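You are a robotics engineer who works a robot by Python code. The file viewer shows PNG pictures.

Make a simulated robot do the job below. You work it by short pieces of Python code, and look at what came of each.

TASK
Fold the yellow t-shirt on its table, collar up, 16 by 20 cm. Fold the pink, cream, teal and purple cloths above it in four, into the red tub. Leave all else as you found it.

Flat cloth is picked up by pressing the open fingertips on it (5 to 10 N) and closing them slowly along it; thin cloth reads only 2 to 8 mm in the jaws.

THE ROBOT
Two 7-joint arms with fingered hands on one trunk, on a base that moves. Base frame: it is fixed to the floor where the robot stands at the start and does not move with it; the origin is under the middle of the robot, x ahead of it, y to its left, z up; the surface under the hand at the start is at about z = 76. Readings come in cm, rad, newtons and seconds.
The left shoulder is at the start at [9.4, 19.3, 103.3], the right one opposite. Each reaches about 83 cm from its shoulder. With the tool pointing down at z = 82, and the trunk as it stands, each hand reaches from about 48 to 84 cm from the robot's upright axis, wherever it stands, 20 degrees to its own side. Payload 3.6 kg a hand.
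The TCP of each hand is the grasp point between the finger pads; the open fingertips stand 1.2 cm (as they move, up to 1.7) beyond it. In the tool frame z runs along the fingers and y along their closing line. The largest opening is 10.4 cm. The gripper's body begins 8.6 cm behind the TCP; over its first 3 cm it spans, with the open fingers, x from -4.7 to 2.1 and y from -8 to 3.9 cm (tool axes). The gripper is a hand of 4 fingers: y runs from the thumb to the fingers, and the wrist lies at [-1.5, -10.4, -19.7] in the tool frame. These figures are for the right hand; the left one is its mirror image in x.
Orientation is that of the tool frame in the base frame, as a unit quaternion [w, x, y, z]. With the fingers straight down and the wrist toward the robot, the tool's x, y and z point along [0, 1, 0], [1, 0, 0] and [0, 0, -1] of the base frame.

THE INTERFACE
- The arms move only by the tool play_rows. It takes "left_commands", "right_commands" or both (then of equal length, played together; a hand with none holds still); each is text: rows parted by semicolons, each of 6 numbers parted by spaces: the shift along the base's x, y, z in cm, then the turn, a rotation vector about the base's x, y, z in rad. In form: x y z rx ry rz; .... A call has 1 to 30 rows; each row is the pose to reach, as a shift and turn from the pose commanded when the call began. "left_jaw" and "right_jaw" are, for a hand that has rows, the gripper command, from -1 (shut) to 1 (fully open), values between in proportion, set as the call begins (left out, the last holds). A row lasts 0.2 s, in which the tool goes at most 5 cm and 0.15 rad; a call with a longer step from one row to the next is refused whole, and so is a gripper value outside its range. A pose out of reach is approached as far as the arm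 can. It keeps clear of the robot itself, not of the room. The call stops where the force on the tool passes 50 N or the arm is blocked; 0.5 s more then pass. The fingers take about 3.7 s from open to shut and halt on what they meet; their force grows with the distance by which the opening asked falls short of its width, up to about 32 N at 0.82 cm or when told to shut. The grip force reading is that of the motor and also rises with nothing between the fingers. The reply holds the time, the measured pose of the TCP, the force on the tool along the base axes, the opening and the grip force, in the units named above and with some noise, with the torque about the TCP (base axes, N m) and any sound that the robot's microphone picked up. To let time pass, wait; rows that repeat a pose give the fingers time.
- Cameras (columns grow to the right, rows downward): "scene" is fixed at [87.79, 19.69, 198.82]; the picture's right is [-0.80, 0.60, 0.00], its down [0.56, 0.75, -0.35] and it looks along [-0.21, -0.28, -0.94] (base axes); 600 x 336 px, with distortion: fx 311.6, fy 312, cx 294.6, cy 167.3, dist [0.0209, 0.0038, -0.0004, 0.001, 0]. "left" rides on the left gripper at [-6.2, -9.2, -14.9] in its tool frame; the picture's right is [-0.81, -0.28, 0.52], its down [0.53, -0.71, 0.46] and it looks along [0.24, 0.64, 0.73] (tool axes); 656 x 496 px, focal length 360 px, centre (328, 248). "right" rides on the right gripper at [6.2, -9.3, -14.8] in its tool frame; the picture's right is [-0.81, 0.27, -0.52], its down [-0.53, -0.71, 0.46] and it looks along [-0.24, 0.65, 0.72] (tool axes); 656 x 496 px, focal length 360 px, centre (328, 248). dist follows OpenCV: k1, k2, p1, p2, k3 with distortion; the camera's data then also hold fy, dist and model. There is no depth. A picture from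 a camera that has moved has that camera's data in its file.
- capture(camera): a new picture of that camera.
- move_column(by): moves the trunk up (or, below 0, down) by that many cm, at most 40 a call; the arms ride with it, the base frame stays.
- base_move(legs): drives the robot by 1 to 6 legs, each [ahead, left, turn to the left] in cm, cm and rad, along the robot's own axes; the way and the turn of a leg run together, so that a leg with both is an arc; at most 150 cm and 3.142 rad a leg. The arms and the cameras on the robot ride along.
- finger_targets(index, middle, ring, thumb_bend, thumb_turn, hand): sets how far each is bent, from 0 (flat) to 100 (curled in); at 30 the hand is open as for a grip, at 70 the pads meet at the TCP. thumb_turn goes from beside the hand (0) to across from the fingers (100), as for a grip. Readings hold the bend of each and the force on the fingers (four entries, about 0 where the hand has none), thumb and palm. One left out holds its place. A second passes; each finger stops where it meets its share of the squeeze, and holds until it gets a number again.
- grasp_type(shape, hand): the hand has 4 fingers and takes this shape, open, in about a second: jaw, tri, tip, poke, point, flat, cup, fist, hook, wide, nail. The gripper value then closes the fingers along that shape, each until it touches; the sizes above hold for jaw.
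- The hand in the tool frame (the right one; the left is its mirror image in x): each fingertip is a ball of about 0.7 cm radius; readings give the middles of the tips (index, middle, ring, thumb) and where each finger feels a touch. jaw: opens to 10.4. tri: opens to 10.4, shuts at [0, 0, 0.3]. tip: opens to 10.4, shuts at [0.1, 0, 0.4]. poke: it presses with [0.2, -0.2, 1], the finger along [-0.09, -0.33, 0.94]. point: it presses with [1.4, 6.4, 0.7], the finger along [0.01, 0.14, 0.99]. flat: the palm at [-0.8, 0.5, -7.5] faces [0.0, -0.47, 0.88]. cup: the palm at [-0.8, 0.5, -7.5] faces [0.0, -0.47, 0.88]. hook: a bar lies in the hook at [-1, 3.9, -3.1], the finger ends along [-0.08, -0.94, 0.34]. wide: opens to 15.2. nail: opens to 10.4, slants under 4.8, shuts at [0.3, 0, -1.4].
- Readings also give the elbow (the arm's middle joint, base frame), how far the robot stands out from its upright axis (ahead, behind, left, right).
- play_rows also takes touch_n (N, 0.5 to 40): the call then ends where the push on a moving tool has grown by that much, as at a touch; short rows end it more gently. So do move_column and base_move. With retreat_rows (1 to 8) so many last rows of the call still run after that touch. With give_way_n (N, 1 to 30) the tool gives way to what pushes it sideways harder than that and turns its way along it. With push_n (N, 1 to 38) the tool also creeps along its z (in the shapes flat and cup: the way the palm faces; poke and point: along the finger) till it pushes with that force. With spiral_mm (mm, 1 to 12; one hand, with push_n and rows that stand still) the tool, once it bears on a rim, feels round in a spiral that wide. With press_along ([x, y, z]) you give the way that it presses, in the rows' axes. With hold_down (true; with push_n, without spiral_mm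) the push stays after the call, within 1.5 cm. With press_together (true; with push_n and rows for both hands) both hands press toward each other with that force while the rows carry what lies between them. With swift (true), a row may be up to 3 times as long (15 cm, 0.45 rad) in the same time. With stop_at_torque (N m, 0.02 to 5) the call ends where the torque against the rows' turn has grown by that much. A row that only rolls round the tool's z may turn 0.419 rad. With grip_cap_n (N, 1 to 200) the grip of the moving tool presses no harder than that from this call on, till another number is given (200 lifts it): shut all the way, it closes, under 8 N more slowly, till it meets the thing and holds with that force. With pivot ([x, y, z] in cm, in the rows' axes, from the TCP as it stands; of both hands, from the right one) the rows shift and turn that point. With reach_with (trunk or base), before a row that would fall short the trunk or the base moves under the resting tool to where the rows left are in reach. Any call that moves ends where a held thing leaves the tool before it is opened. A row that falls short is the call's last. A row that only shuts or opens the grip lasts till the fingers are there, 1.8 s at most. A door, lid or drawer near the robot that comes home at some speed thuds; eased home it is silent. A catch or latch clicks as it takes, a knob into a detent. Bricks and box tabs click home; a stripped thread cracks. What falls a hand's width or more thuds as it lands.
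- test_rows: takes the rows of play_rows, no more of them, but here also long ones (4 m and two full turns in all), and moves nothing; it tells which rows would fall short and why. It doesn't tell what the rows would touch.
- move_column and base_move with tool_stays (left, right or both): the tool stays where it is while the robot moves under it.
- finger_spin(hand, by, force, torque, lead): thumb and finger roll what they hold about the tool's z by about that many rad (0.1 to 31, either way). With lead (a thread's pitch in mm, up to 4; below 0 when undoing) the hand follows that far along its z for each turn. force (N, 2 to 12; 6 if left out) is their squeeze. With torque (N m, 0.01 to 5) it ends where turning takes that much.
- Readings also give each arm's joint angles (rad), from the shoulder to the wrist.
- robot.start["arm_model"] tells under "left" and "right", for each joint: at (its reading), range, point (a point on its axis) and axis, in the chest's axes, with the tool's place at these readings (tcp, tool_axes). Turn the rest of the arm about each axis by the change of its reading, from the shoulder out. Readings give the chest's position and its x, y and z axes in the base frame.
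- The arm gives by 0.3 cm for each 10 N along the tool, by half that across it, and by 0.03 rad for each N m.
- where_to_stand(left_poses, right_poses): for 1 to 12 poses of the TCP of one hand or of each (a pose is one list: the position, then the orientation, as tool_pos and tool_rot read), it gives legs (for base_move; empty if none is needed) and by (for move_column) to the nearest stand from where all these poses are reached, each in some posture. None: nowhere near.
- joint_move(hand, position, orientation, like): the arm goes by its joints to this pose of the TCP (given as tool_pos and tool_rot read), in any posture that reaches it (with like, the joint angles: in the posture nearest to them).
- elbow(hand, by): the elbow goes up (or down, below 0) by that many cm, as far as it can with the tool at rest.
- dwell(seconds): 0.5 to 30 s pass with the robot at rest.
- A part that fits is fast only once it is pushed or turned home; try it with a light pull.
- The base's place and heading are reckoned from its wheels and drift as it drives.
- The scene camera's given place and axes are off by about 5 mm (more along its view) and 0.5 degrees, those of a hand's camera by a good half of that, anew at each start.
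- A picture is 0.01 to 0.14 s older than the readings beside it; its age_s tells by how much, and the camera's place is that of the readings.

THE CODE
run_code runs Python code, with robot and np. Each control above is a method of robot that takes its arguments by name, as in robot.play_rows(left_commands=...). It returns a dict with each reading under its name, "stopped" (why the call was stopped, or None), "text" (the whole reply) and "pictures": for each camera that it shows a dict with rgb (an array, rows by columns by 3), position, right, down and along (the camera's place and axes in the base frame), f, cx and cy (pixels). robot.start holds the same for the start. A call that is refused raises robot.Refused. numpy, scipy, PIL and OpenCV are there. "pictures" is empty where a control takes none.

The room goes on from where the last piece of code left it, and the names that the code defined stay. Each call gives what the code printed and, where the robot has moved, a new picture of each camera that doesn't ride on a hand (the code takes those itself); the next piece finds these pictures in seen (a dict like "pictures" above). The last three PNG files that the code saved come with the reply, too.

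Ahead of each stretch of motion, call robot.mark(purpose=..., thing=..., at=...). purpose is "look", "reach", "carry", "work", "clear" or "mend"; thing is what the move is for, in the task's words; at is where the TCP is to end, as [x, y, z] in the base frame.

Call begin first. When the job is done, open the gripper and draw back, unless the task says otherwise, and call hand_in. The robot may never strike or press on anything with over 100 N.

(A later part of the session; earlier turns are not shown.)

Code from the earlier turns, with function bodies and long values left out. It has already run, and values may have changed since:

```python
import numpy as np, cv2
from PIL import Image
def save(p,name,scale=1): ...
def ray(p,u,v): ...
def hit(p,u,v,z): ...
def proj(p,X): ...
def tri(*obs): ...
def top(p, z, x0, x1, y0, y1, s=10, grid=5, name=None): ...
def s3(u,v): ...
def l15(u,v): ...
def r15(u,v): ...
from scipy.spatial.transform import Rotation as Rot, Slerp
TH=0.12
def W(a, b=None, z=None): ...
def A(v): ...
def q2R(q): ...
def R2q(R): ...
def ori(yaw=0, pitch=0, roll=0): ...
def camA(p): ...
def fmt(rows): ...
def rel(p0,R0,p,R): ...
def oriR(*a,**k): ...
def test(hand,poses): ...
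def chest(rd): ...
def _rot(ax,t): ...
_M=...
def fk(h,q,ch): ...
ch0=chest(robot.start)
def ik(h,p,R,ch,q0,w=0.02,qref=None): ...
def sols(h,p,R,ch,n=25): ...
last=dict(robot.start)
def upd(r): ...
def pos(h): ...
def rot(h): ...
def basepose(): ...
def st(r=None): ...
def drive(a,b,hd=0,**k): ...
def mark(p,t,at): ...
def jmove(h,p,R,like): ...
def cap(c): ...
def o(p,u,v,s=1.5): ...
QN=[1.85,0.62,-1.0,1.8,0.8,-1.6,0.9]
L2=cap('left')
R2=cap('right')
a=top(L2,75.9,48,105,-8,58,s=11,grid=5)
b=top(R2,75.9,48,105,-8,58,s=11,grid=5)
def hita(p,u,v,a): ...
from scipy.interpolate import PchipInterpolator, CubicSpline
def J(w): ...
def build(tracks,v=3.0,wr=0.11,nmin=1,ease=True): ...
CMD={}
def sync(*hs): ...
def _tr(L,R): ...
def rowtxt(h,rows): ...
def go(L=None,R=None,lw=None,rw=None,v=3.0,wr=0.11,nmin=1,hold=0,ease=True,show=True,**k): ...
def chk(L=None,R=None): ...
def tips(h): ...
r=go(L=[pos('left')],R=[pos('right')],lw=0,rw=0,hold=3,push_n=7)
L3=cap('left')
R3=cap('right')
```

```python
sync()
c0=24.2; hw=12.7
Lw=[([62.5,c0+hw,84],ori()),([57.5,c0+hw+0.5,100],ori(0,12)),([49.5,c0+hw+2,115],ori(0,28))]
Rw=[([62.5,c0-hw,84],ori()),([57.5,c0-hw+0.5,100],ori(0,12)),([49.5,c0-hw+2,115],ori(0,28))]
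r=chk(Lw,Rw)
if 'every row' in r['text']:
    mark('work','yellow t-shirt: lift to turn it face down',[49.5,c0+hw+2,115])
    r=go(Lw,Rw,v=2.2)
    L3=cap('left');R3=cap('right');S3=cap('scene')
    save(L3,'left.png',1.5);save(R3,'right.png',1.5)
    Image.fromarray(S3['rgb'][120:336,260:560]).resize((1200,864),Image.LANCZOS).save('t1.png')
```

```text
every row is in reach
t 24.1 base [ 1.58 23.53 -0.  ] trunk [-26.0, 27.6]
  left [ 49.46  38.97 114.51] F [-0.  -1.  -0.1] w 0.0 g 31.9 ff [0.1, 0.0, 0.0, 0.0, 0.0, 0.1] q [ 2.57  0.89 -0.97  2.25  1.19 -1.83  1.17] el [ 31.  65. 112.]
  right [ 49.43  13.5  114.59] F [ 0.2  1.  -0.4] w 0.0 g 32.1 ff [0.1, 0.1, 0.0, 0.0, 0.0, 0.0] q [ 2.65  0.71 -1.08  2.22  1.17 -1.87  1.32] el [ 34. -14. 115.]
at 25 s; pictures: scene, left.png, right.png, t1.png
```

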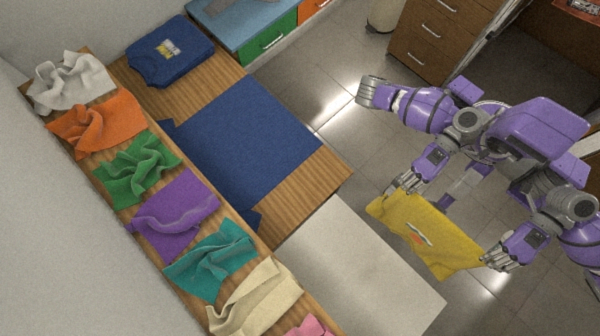

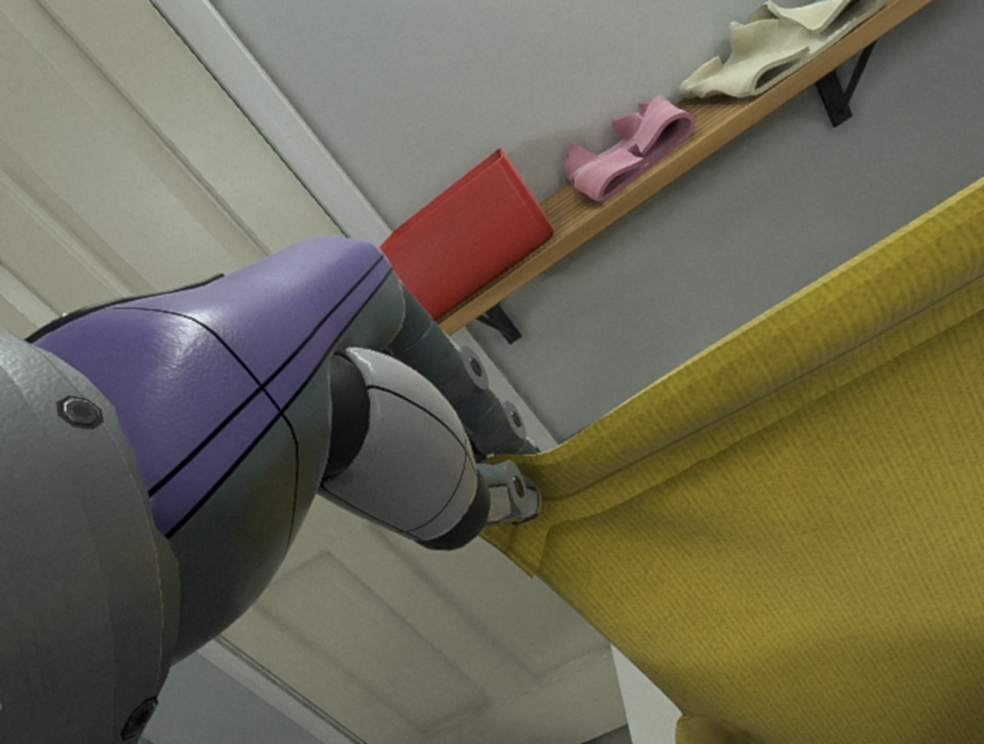

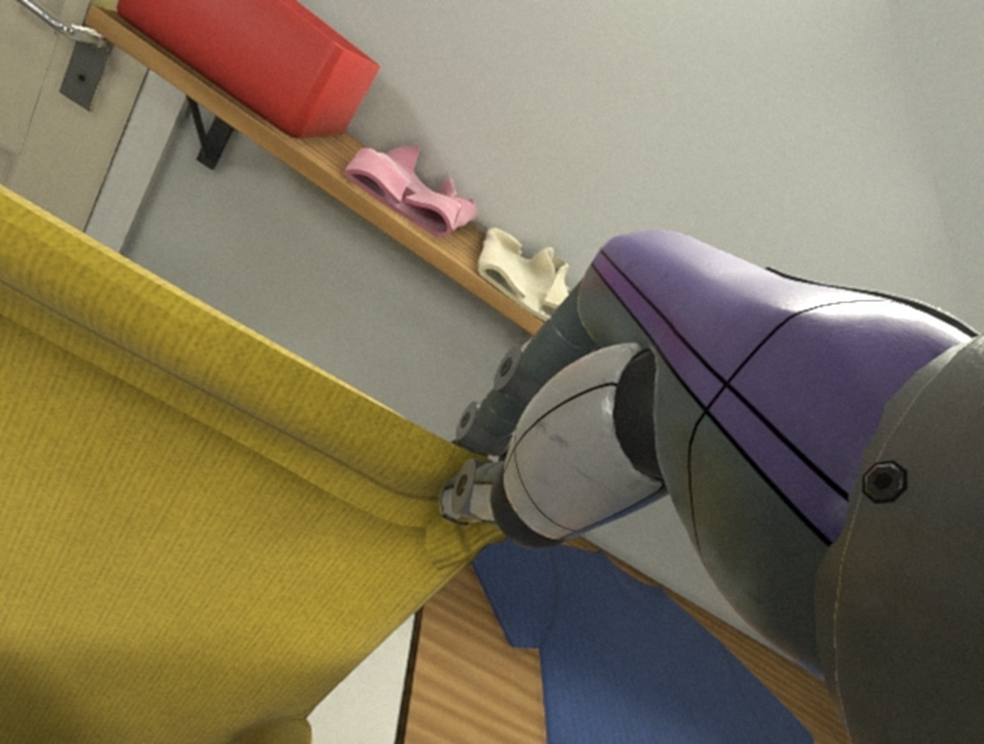

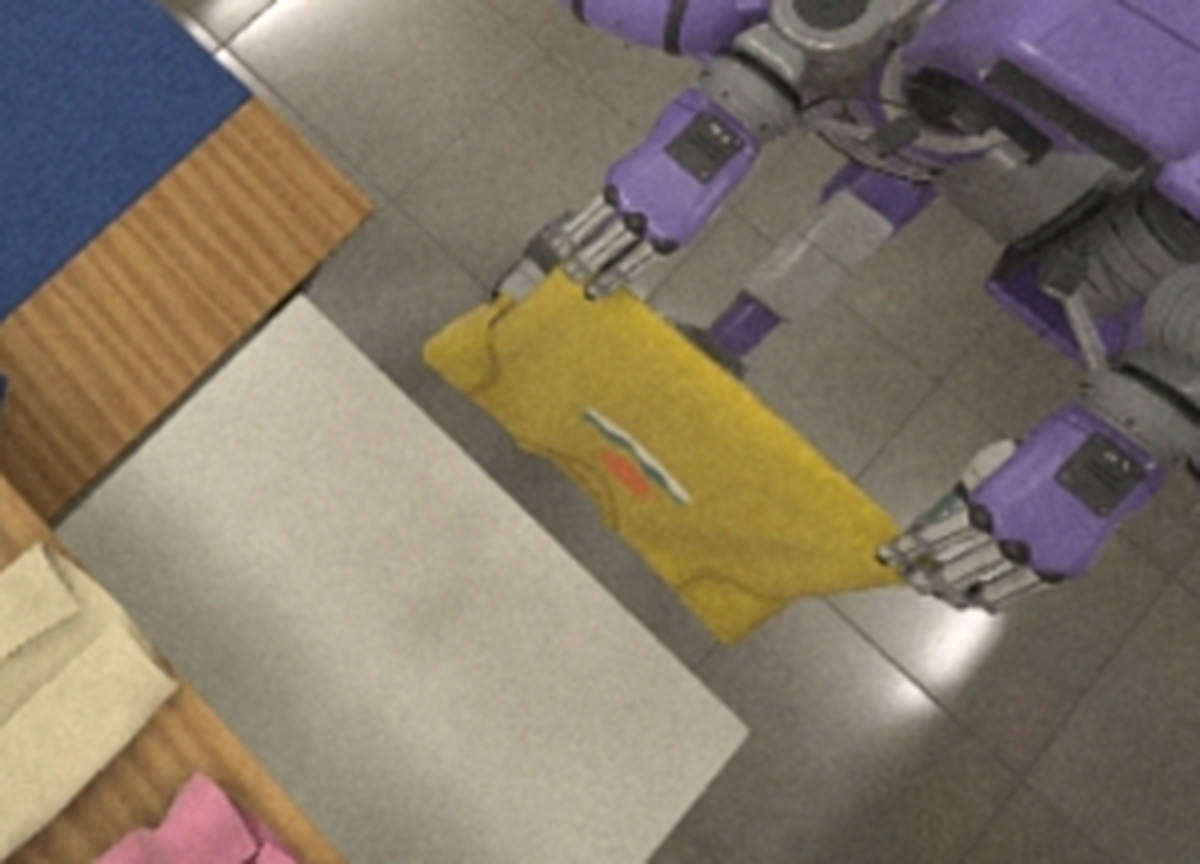

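```python
def chest_at(a,b,hd,base=ch0):
    Rz=Rot.from_rotvec([0,0,hd+TH]).as_matrix()
    return W(a,b,0)+Rz@(base[0]-np.array([0.17,0.01,0])),Rz@base[1]
def segd(p1,q1,p2,q2):
    t=np.linspace(0,1,9)[:,None]; X=p1+(q1-p1)*t; d=q2-p2
    s=np.clip(((X-p2)@d)/max(d@d,1e-9),0,1)[:,None]; return np.linalg.norm(X-(p2+s*d),axis=1).min()
def caps(h,q,ch):
    p,Rm,pts,_=fk(h,q,ch); s=1 if h=='right' else -1
    T=lambda x,y,z:p+Rm@np.array([s*x,y,z])
    return [(pts[1],pts[3],5),(pts[3],pts[5],6),(pts[5],T(-1.3,-2,-9),4.5),(T(-1.3,1,-8),T(-1.1,0,-1.5),3),(T(6.2,-9.3,-15.5),T(0,-7,-15),2)]
def clear2(qL,qR,ch):
    return min(segd(a,b,c,d)-r1-r2 for a,b,r1 in caps('left',qL,ch) for c,d,r2 in caps('right',qR,ch))
def margin(h,q):
    lo,hi=_M[h]['rg'].T; m=np.minimum(q-lo,hi-q); return m.min(),int(m.argmin())+1
def evalposes(stn,LP,RP,verbose=False,base=ch0):
    ch=chest_at(*stn,base=base); qs={'left':np.array(QN),'right':np.array(QN)}; worst=9;cl=99;err=0
    for lp,rp in zip(LP,RP):
        for h,(p,Rr) in (('left',lp),('right',rp)):
            q,e1,e2=ik(h,W(p),Rr,ch,qs[h],w=0.01,qref=[1.7,0.6,-1.0,1.6,0.6,-1.3,0.8]); qs[h]=q
            err=max(err,e1,e2*10); worst=min(worst,margin(h,q)[0])
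            if verbose: print(h,p,q.round(2),round(e1,2),round(e2,2),'el',A(fk(h,q,ch)[2][3]).round(0),'wr',A(fk(h,q,ch)[2][5]).round(0))
        c=clear2(qs['left'],qs['right'],ch); cl=min(cl,c)
        if verbose: print('  clear',round(c,1))
    return round(err,2),round(worst,2),round(cl,1)
for ny in (90,-90,-60):
  LP=[([96,15.2,77.3],ori(-90)),([96,25,79],ori(-90)),([96,38.8,77.3],ori(-90)),([96,29,79],ori(-90))]
  RP=[([70.5,7.5,77.3],ori(ny)),([70.5,31,79],ori(ny)),([70.5,46.5,77.3],ori(ny)),([70.5,23,79],ori(ny))]
  for stn in [(30,27,0),(34,27,0),(30,40,-0.3),(34,40,-0.3),(30,55,-0.5),(36,55,-0.6),(36,70,-0.8)]:
    print(ny,stn,evalposes(stn,LP,RP))
```

```text
90 (30, 27, 0) (np.float64(0.7), np.float64(0.13), np.float64(0.6))
90 (34, 27, 0) (np.float64(0.01), np.float64(0.2), np.float64(1.6))
90 (30, 40, -0.3) (np.float64(0.37), np.float64(0.17), np.float64(6.2))
90 (34, 40, -0.3) (np.float64(0.01), np.float64(0.32), np.float64(8.7))
90 (30, 55, -0.5) (np.float64(2.11), np.float64(0.05), np.float64(10.9))
90 (36, 55, -0.6) (np.float64(0.01), np.float64(0.03), np.float64(12.7))
90 (36, 70, -0.8) (np.float64(3.79), np.float64(0.0), np.float64(12.4))
-90 (30, 27, 0) (np.float64(2.5), np.float64(0.0), np.float64(-9.0))
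-90 (34, 27, 0) (np.float64(3.17), np.float64(0.0), np.float64(-5.8))
-90 (30, 40, -0.3) (np.float64(1.5), np.float64(0.0), np.float64(-1.8))
-90 (34, 40, -0.3) (np.float64(2.04), np.float64(0.0), np.float64(-0.3))
-90 (30, 55, -0.5) (np.float64(2.11), np.float64(0.0), np.float64(0.3))
-90 (36, 55, -0.6) (np.float64(0.36), np.float64(0.0), np.float64(1.5))
-90 (36, 70, -0.8) (np.float64(3.79), np.float64(0.0), np.float64(-0.7))
-60 (30, 27, 0) (np.float64(1.33), np.float64(0.0), np.float64(-8.6))
-60 (34, 27, 0) (np.float64(1.57), np.float64(0.0), np.float64(-5.7))
-60 (30, 40, -0.3) (np.float64(0.44), np.float64(0.0), np.float64(-4.3))
-60 (34, 40, -0.3) (np.float64(0.58), np.float64(0.0), np.float64(-3.2))
-60 (30, 55, -0.5) (np.float64(2.11), np.float64(0.0), np.float64(2.1))
-60 (36, 55, -0.6) (np.float64(0.01), np.float64(0.0), np.float64(2.3))
-60 (36, 70, -0.8) (np.float64(3.79), np.float64(0.0), np.float64(3.5))
at 25 s; pictures: none, as the robot has not moved
```

```python
c0=27.0
def sym(a,z,pitch,c=None,h=None,yaw=0):
    c=c0 if c is None else c; h=hw if h is None else h
    return ([a,c+h,z],ori(-yaw,pitch)),([a,c-h,z],ori(yaw,pitch))
wp=[sym(51,103,25),sym(57,92,14),sym(66,84,4),sym(72,81,0)]
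Lw=[w[0] for w in wp];Rw=[w[1] for w in wp]
r=chk(Lw,Rw)
if 'every row' in r['text']:
    mark('work','yellow t-shirt: lay it face down',[92,c0+hw,79])
    r=go(Lw,Rw,v=2.2)
    b0=basepose()
    r=drive(b0[0]+19,b0[1],0); st(r); sync()
    L3=cap('left');R3=cap('right');S3=cap('scene')
    save(L3,'left.png',1.5);save(R3,'right.png',1.5)
    top(S3,76.3,45,100,-8,58,s=14,grid=5,name='t1.png')
```

```text
every row is in reach
t 31.7 base [ 1.58 23.53 -0.  ] trunk [-26.0, 27.6]
  left [71.97 39.7  80.55] F [-0.4 -0.5  0.5] w 0.0 g 32.2 ff [0.0, 0.0, 0.1, 0.0, 0.1, 0.1] q [ 2.01  0.61 -1.34  1.35  0.95 -1.18  0.79] el [38. 58. 99.]
  right [71.94 14.29 80.58] F [-0.6  0.7 -0.2] w 0.0 g 32.5 ff [0.0, 0.1, 0.0, 0.0, 0.0, 0.0] q [ 2.08  0.45 -1.45  1.31  0.95 -1.19  0.93] el [ 40.  -7. 100.]
t 33.7 base [2.063e+01 2.359e+01 1.000e-02] trunk [-25.9, 27.7]
  left [90.74 40.05 80.51] F [ 0.  -0.5 -0.2] w 0.0 g 31.6 ff [0.1, 0.0, 0.0, 0.0, 0.0, 0.1] q [ 2.01  0.61 -1.34  1.36  0.95 -1.18  0.8 ] el [57. 58. 99.]
  right [90.82 14.65 80.53] F [-0.2  0.1  0. ] w 0.0 g 31.8 ff [0.0, 0.0, 0.1, 0.0, 0.1, 0.0] q [ 2.08  0.45 -1.45  1.31  0.95 -1.19  0.94] el [ 59.  -7. 100.]
at 35 s; pictures: scene, left.png, right.png, t1.png
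```

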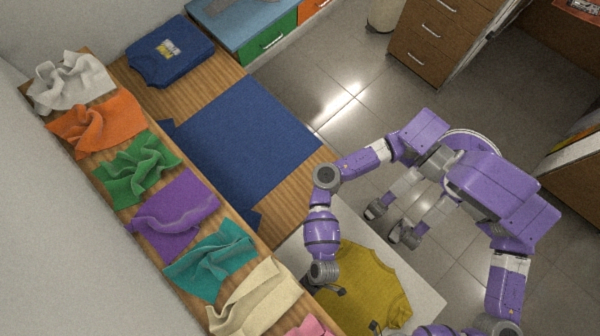

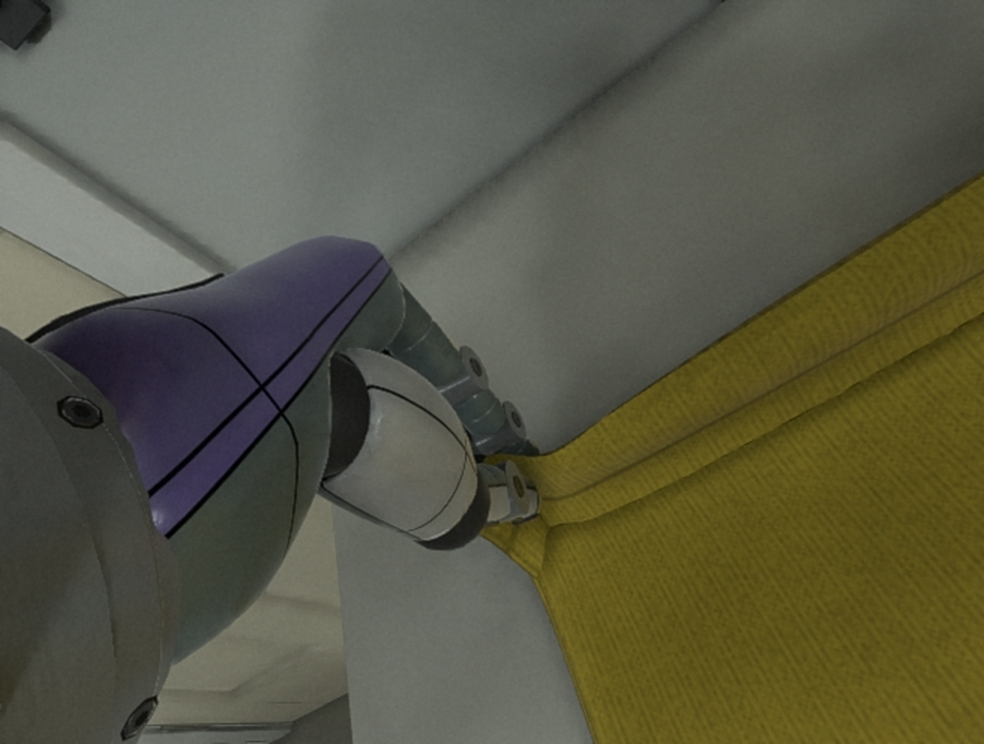

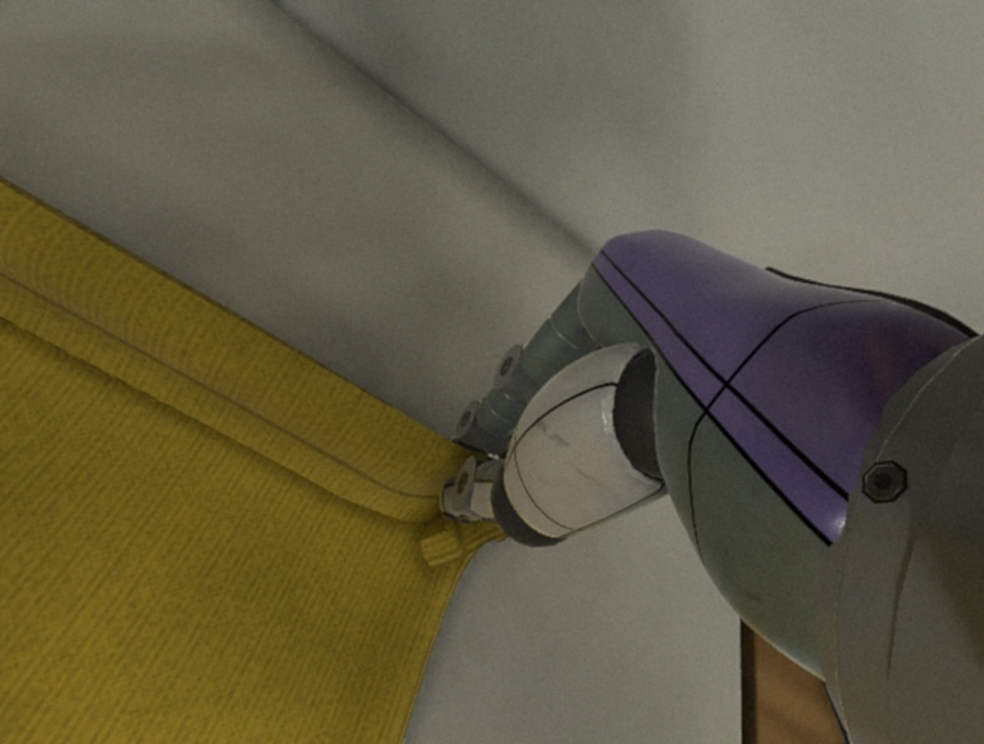

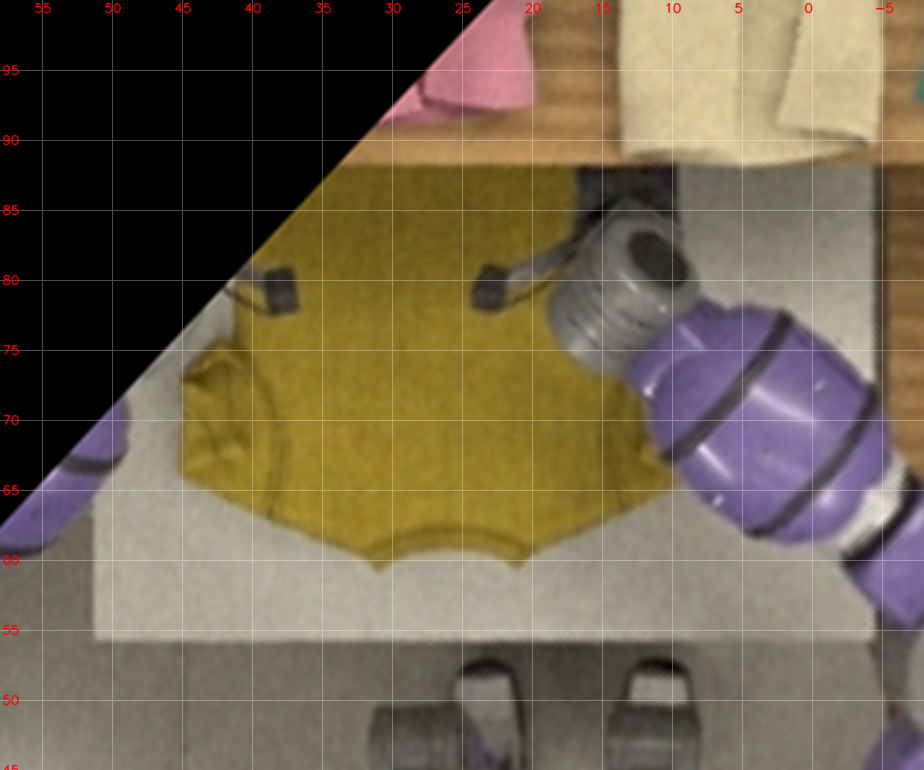

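```python
np.set_printoptions(suppress=True,linewidth=160)
LP=[([91,40,80.5],ori(0)),([93.5,40,79],ori(0,-35)),([96,15.2,77.3],ori(-90)),([96,25,79],ori(-90)),([96,38.8,77.3],ori(-90)),([96,29,79],ori(-90))]
RP=[([91,14.6,80.5],ori(0)),([93.5,14.6,79],ori(0,-35)),([70.5,7.5,77.3],ori(90)),([70.5,31,79],ori(90)),([70.5,46.5,77.3],ori(90)),([70.5,23,79],ori(90))]
for stn in [(35,30,-0.1),(36,34,-0.2),(36,36,-0.25),(38,36,-0.25),(36,38,-0.2)]:
    print(stn,evalposes(stn,LP,RP))
evalposes((37,35,-0.22),LP,RP,True)
Image.fromarray(S3['rgb'][230:336,320:430]).resize((1100,1060),Image.LANCZOS).save('t1.png')
```

```text
(35, 30, -0.1) (np.float64(0.0), np.float64(0.15), np.float64(4.0))
(36, 34, -0.2) (np.float64(0.0), np.float64(0.13), np.float64(7.1))
(36, 36, -0.25) (np.float64(0.0), np.float64(0.12), np.float64(8.2))
(38, 36, -0.25) (np.float64(0.0), np.float64(0.11), np.float64(9.0))
(36, 38, -0.2) (np.float64(0.0), np.float64(0.12), np.float64(8.5))
left [91, 40, 80.5] [ 1.57  0.82 -0.94  2.21  0.65 -1.77  1.25] 0.0 0.0 el [74. 68. 91.] wr [ 81.  42. 100.]
right [91, 14.6, 80.5] [ 1.68  0.63 -1.02  1.93  0.75 -1.5   0.84] 0.0 0.0 el [62. -7. 91.] wr [ 81.  13. 100.]
  clear 9.0
left [93.5, 40, 79] [ 1.73  0.62 -0.9   1.54  1.12 -1.89  0.93] 0.0 0.0 el [78. 62. 93.] wr [ 96.  42. 101.]
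right [93.5, 14.6, 79] [ 1.88  0.23 -0.98  1.08  1.01 -1.81  0.45] 0.0 0.0 el [70.  3. 95.] wr [ 96.  13. 101.]
  clear 9.0
left [96, 15.2, 77.3] [ 1.75  0.12 -0.88  1.09  1.24 -1.32 -0.64] 0.0 0.0 el [79. 47. 91.] wr [97. 26. 97.]
right [70.5, 7.5, 77.3] [ 1.18  1.09 -0.55  2.09  1.79 -1.48 -1.02] 0.0 0.0 el [ 46. -14.  91.] wr [72. -3. 97.]
  clear 19.0
left [96, 25, 79] [ 1.69  0.39 -0.83  1.37  1.35 -1.41 -0.63] 0.0 0.0 el [78. 56. 90.] wr [98. 35. 99.]
right [70.5, 31, 79] [ 1.59  0.54 -1.09  2.25  1.39 -1.36 -0.26] 0.0 0.0 el [62. -4. 88.] wr [72. 21. 99.]
  clear 13.1
left [96, 38.8, 77.3] [ 1.52  0.69 -0.67  1.51  1.49 -1.46 -0.81] 0.0 0.0 el [75. 65. 89.] wr [98. 49. 97.]
right [70.5, 46.5, 77.3] [ 1.67  0.07 -1.33  1.98  1.15 -1.29 -0.03] 0.0 0.0 el [69.  9. 88.] wr [72. 36. 97.]
  clear 8.2
left [96, 29, 79] [ 1.65  0.49 -0.79  1.43  1.39 -1.43 -0.66] 0.0 0.0 el [78. 59. 90.] wr [98. 39. 99.]
right [70.5, 23, 79] [ 1.48  0.77 -0.92  2.27  1.55 -1.39 -0.49] 0.0 0.0 el [ 56. -10.  89.] wr [72. 13. 99.]
  clear 18.4
at 35 s; pictures: t1.png
```

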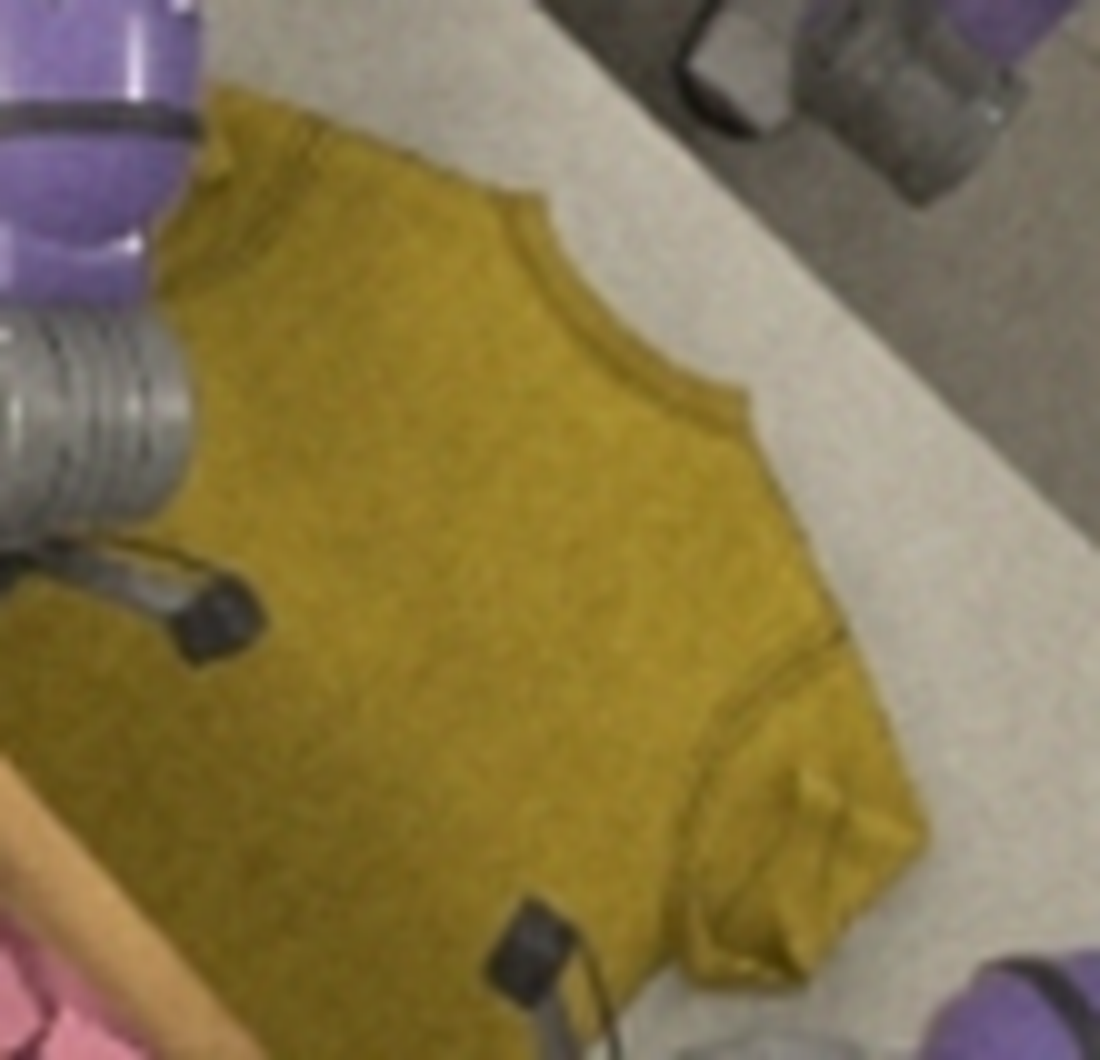

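```python
mark('work','yellow t-shirt: lay the hem flat',[92.5,40,78.8])
r=drive(35,34,-0.2,tool_stays='both'); st(r); sync()
c0=(pos('left')[1]+pos('right')[1])/2; hw=(pos('left')[1]-pos('right')[1])/2; print(c0,hw)
wp=[sym(92.5,78.8,-35)]
Lw=[w[0] for w in wp];Rw=[w[1] for w in wp]
r=chk(Lw,Rw)
if 'every row' in r['text']:
    r=go(Lw,Rw,v=2.2,wr=0.09)
L3=cap('left');R3=cap('right');S3=cap('scene')
save(L3,'left.png',1.5);save(R3,'right.png',1.5)
```

```text
STOPPED: stopped in leg 1: the robot was blocked (the scanner: something stands in the base's way); the commanded pose is now the measured one
t 42.2 base [34.2  33.23 -0.2 ] trunk [-25.9, 27.7]
  left [90.42 39.83 80.5 ] F [ 0.7 -0.5 -0.3] w 0.0 g 31.6 ff [0.0, 0.1, 0.0, 0.0, 0.0, 0.1] q [ 1.92  0.92 -1.33  2.12  0.8  -1.53  1.36] el [71. 69. 98.]
  right [90.49 14.44 80.55] F [ 0.3  0.2 -0.1] w 0.0 g 31.9 ff [0.0, 0.0, 0.1, 0.0, 0.0, 0.1] q [ 2.04  0.67 -1.45  1.85  0.92 -1.27  1.04] el [62. -9. 99.]
27.136692074308115 12.695541294092983
every row is in reach
t 44.5 base [34.2  33.23 -0.2 ] trunk [-25.9, 27.7]
  left [92.5  39.84 78.83] F [ 0.1 -0.3 -0.2] w 0.0 g 32.0 ff [0.0, 0.0, 0.0, 0.0, 0.0, 0.0] q [ 1.97  0.67 -1.26  1.43  1.33 -1.68  0.91] el [75. 62. 98.]
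  right [92.45 14.51 78.85] F [ 0.2 -0.   0. ] w 0.0 g 31.7 ff [0.0, 0.1, 0.1, 0.0, 0.1, 0.0] q [ 2.1   0.26 -1.42  0.97  1.4  -1.58  0.51] el [ 69.   1. 100.]
at 45 s; pictures: scene, left.png, right.png
```

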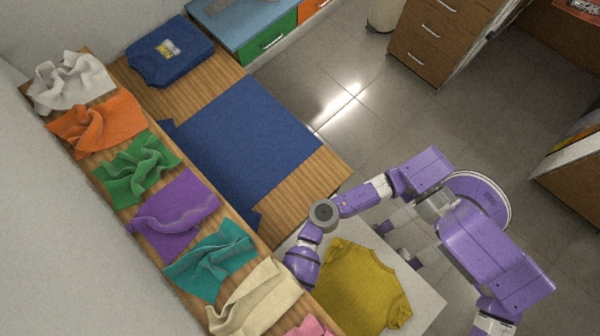

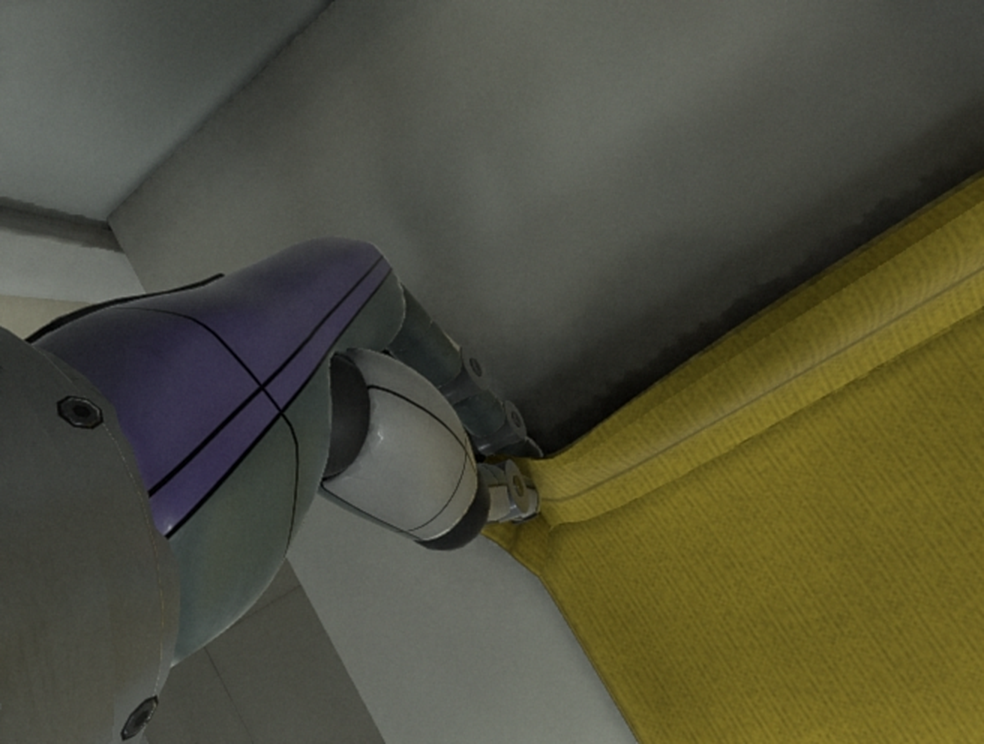

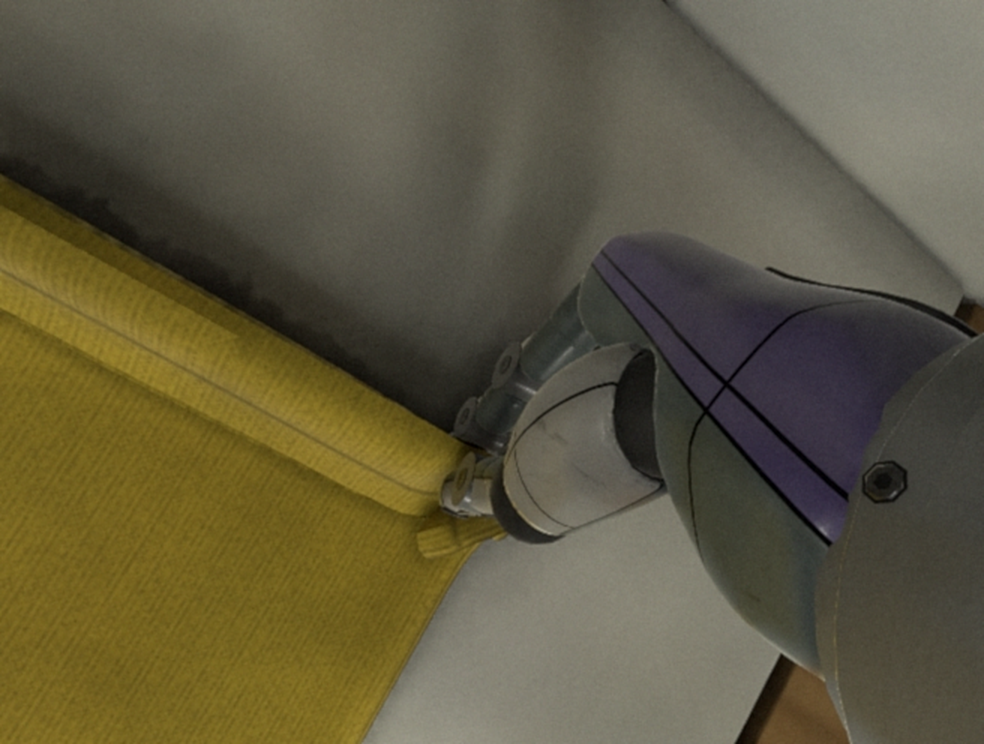

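```python
wp=[sym(94.3,78.8,-30)]
Lw=[w[0] for w in wp];Rw=[w[1] for w in wp]
r=go(Lw,Rw,lw=3,rw=3,nmin=5)
L3=cap('left');R3=cap('right')
save(L3,'left.png',1.5);save(R3,'right.png',1.5)
print(tips('left').round(1),tips('right').round(1))
```

```text
t 46.3 base [34.2  33.23 -0.2 ] trunk [-25.9, 27.7]
  left [94.33 39.86 78.83] F [0.  0.1 0.5] w 3.29 g 0.2 ff [0.1, 0.0, 0.1, 0.0, 0.1, 0.0] q [ 1.99  0.68 -1.29  1.43  1.29 -1.61  0.91] el [75. 62. 98.]
  right [94.35 14.44 78.77] F [ 0.3 -0.7  0.2] w 3.2 g 0.1 ff [0.1, 0.0, 0.0, 0.0, 0.0, 0.0] q [ 2.09  0.26 -1.42  0.98  1.35 -1.51  0.52] el [ 69.   1. 100.]
[[96.  39.3 77.5]
 [96.1 41.1 77.4]
 [96.2 42.7 77.5]
 [92.2 39.9 79.8]] [[96.  15.1 77.4]
 [96.1 13.3 77.3]
 [96.2 11.7 77.7]
 [92.2 14.4 79.7]]
at 46 s; pictures: scene, left.png, right.png
```

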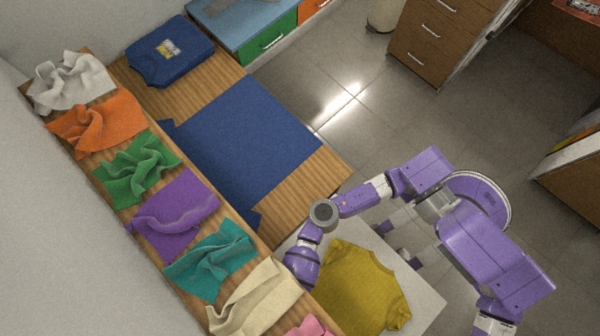

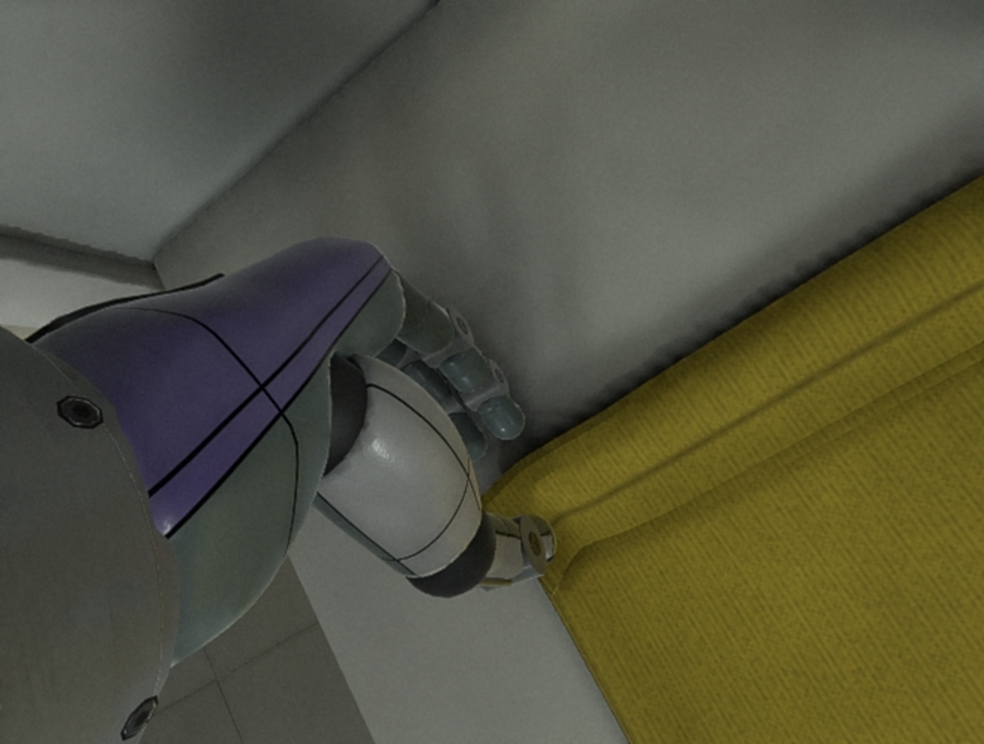

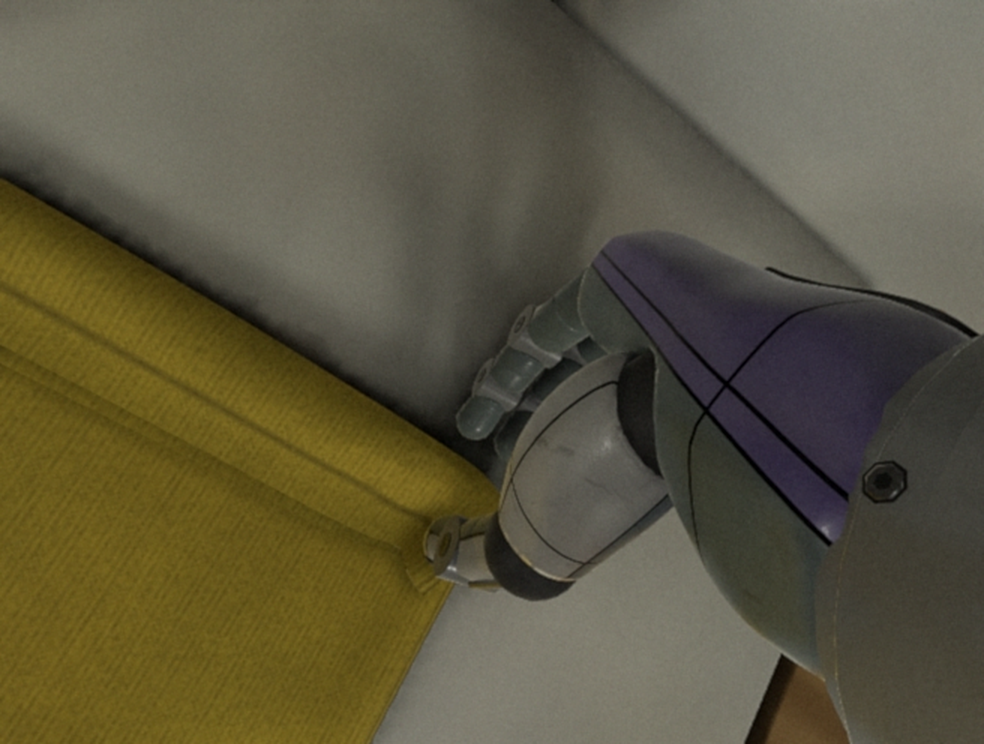

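```python
wp=[sym(94.6,77.85,-6),sym(98,77.7,0),sym(102.5,77.7,0)]
Lw=[w[0] for w in wp];Rw=[w[1] for w in wp]
r=chk(Lw,Rw)
if 'every row' in r['text']:
    r=go(Lw,Rw,v=1.0,wr=0.1)
L3=cap('left');R3=cap('right');S3=cap('scene')
save(L3,'left.png',1.5);save(R3,'right.png',1.5)
top(S3,76.3,45,100,-8,58,s=14,grid=5,name='t1.png')
print(tips('left').round(1),tips('right').round(1))
```

```text
every row is in reach
t 49.8 base [34.2  33.23 -0.2 ] trunk [-25.9, 27.7]
  left [102.55  39.81  77.69] F [-0.5  0.3  0.3] w 3.29 g 0.0 ff [0.0, 0.0, 0.0, 0.0, 0.0, 0.1] q [ 1.92  0.74 -1.34  1.57  0.8  -1.28  1.08] el [74. 64. 97.]
  right [102.5   14.43  77.73] F [ 0.3 -0.2 -0.1] w 3.2 g 0.1 ff [0.0, 0.1, 0.0, 0.0, 0.0, 0.0] q [ 2.04  0.36 -1.47  1.19  0.99 -1.05  0.74] el [67. -2. 98.]
[[104.7  39.2  77.3]
 [104.8  41.   77.3]
 [104.8  42.7  77.5]
 [100.2  39.8  77.5]] [[104.6  15.1  77.4]
 [104.7  13.3  77.4]
 [104.7  11.7  77.7]
 [100.1  14.5  77.4]]
at 50 s; pictures: scene, left.png, right.png, t1.png
```

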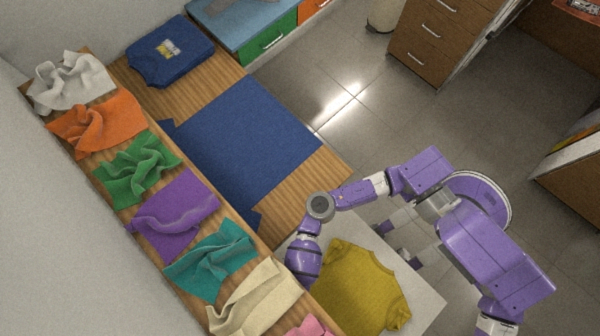

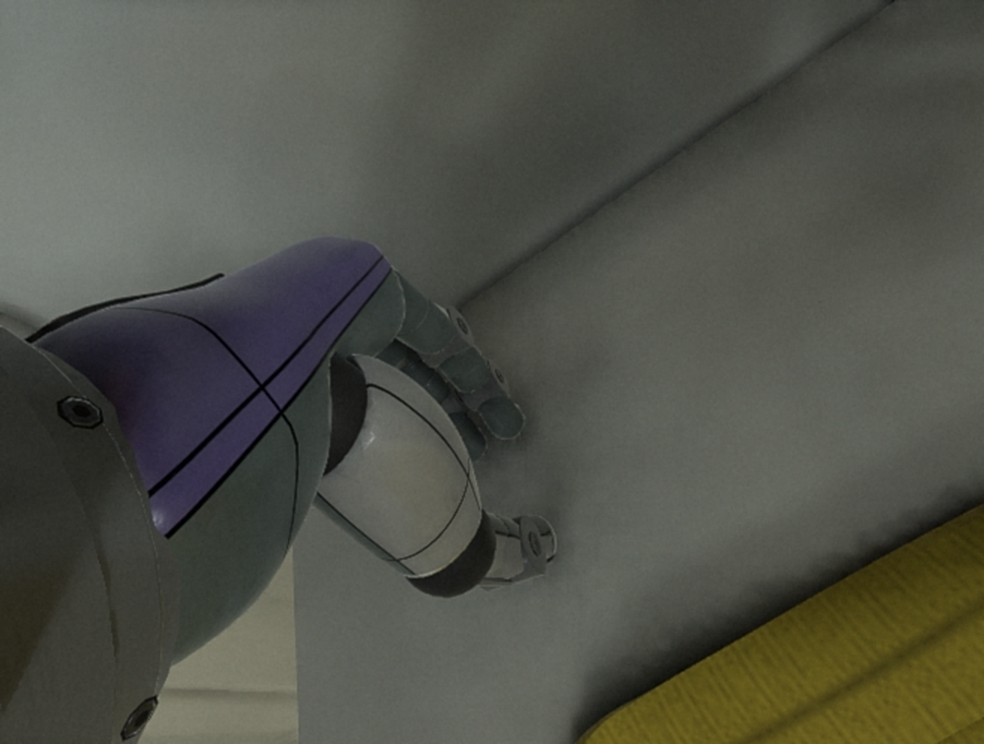

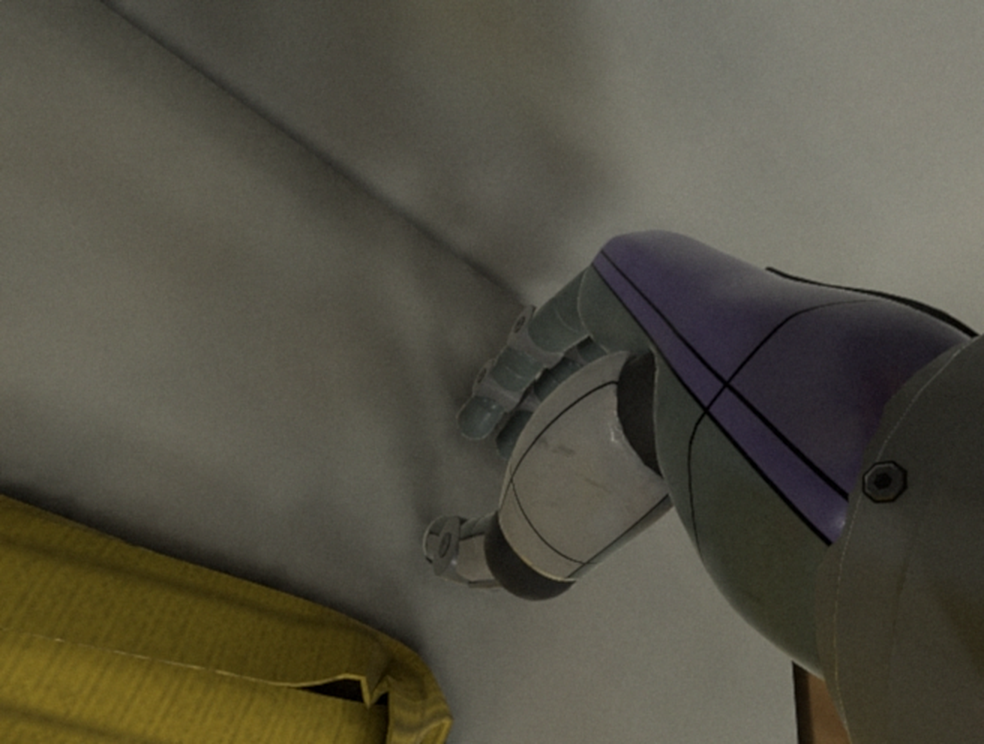

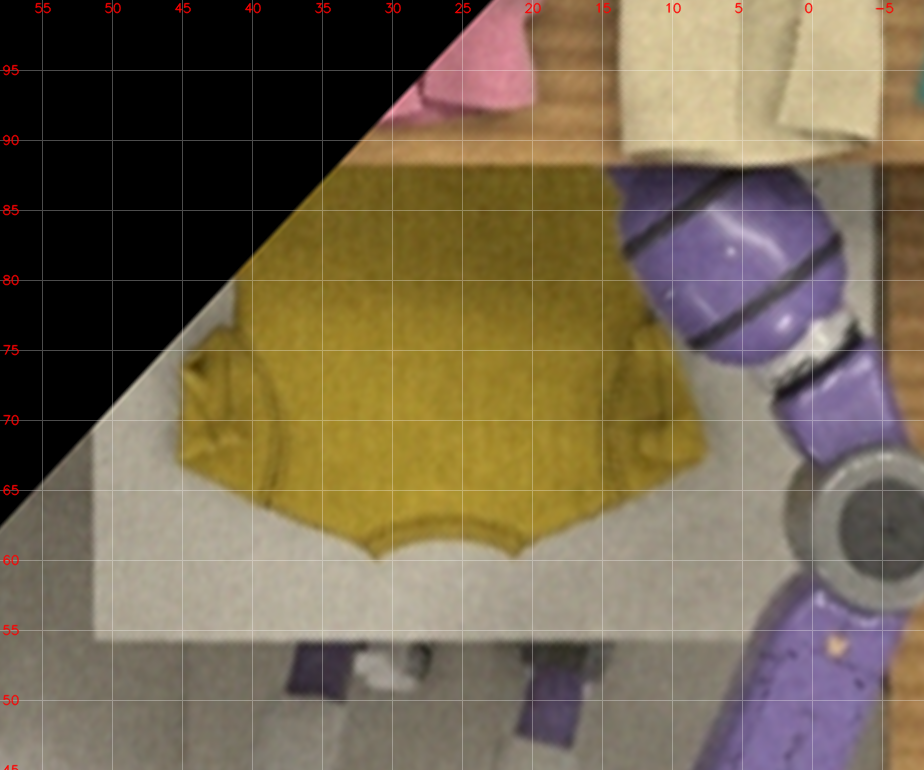

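```python
mark('mend','yellow t-shirt: curled hem',[85,39.8,81])
wp=[sym(101,80.8,12),sym(92,81.5,15),sym(84,81.5,8)]
Lw=[w[0] for w in wp];Rw=[w[1] for w in wp]
r=chk(Lw,Rw)
if 'every row' in r['text']:
    r=go(Lw,Rw,v=2.5,wr=0.1)
L3=cap('left');R3=cap('right');S3=cap('scene')
save(L3,'left.png',1.5);save(R3,'right.png',1.5)
a=top(L3,77,78,108,5,50,s=16,grid=5); b=top(R3,77,78,108,5,50,s=16,grid=5)
Image.fromarray(np.vstack([a,b])).save('t1.png')
```

```text
every row is in reach
t 52.5 base [34.2  33.23 -0.2 ] trunk [-25.9, 27.7]
  left [84.03 39.9  81.47] F [-0.1  0.3  0.1] w 3.29 g 0.1 ff [0.0, 0.0, 0.0, 0.0, 0.0, 0.1] q [ 1.85  0.97 -1.34  2.45  0.6  -1.7   1.55] el [70. 70. 97.]
  right [84.04 14.4  81.48] F [ 0.1  0.2 -0.1] w 3.2 g 0.1 ff [0.0, 0.0, 0.1, 0.0, 0.1, 0.0] q [ 1.99  0.83 -1.46  2.23  0.68 -1.35  1.26] el [ 58. -13.  98.]
at 52 s; pictures: scene, left.png, right.png, t1.png
```

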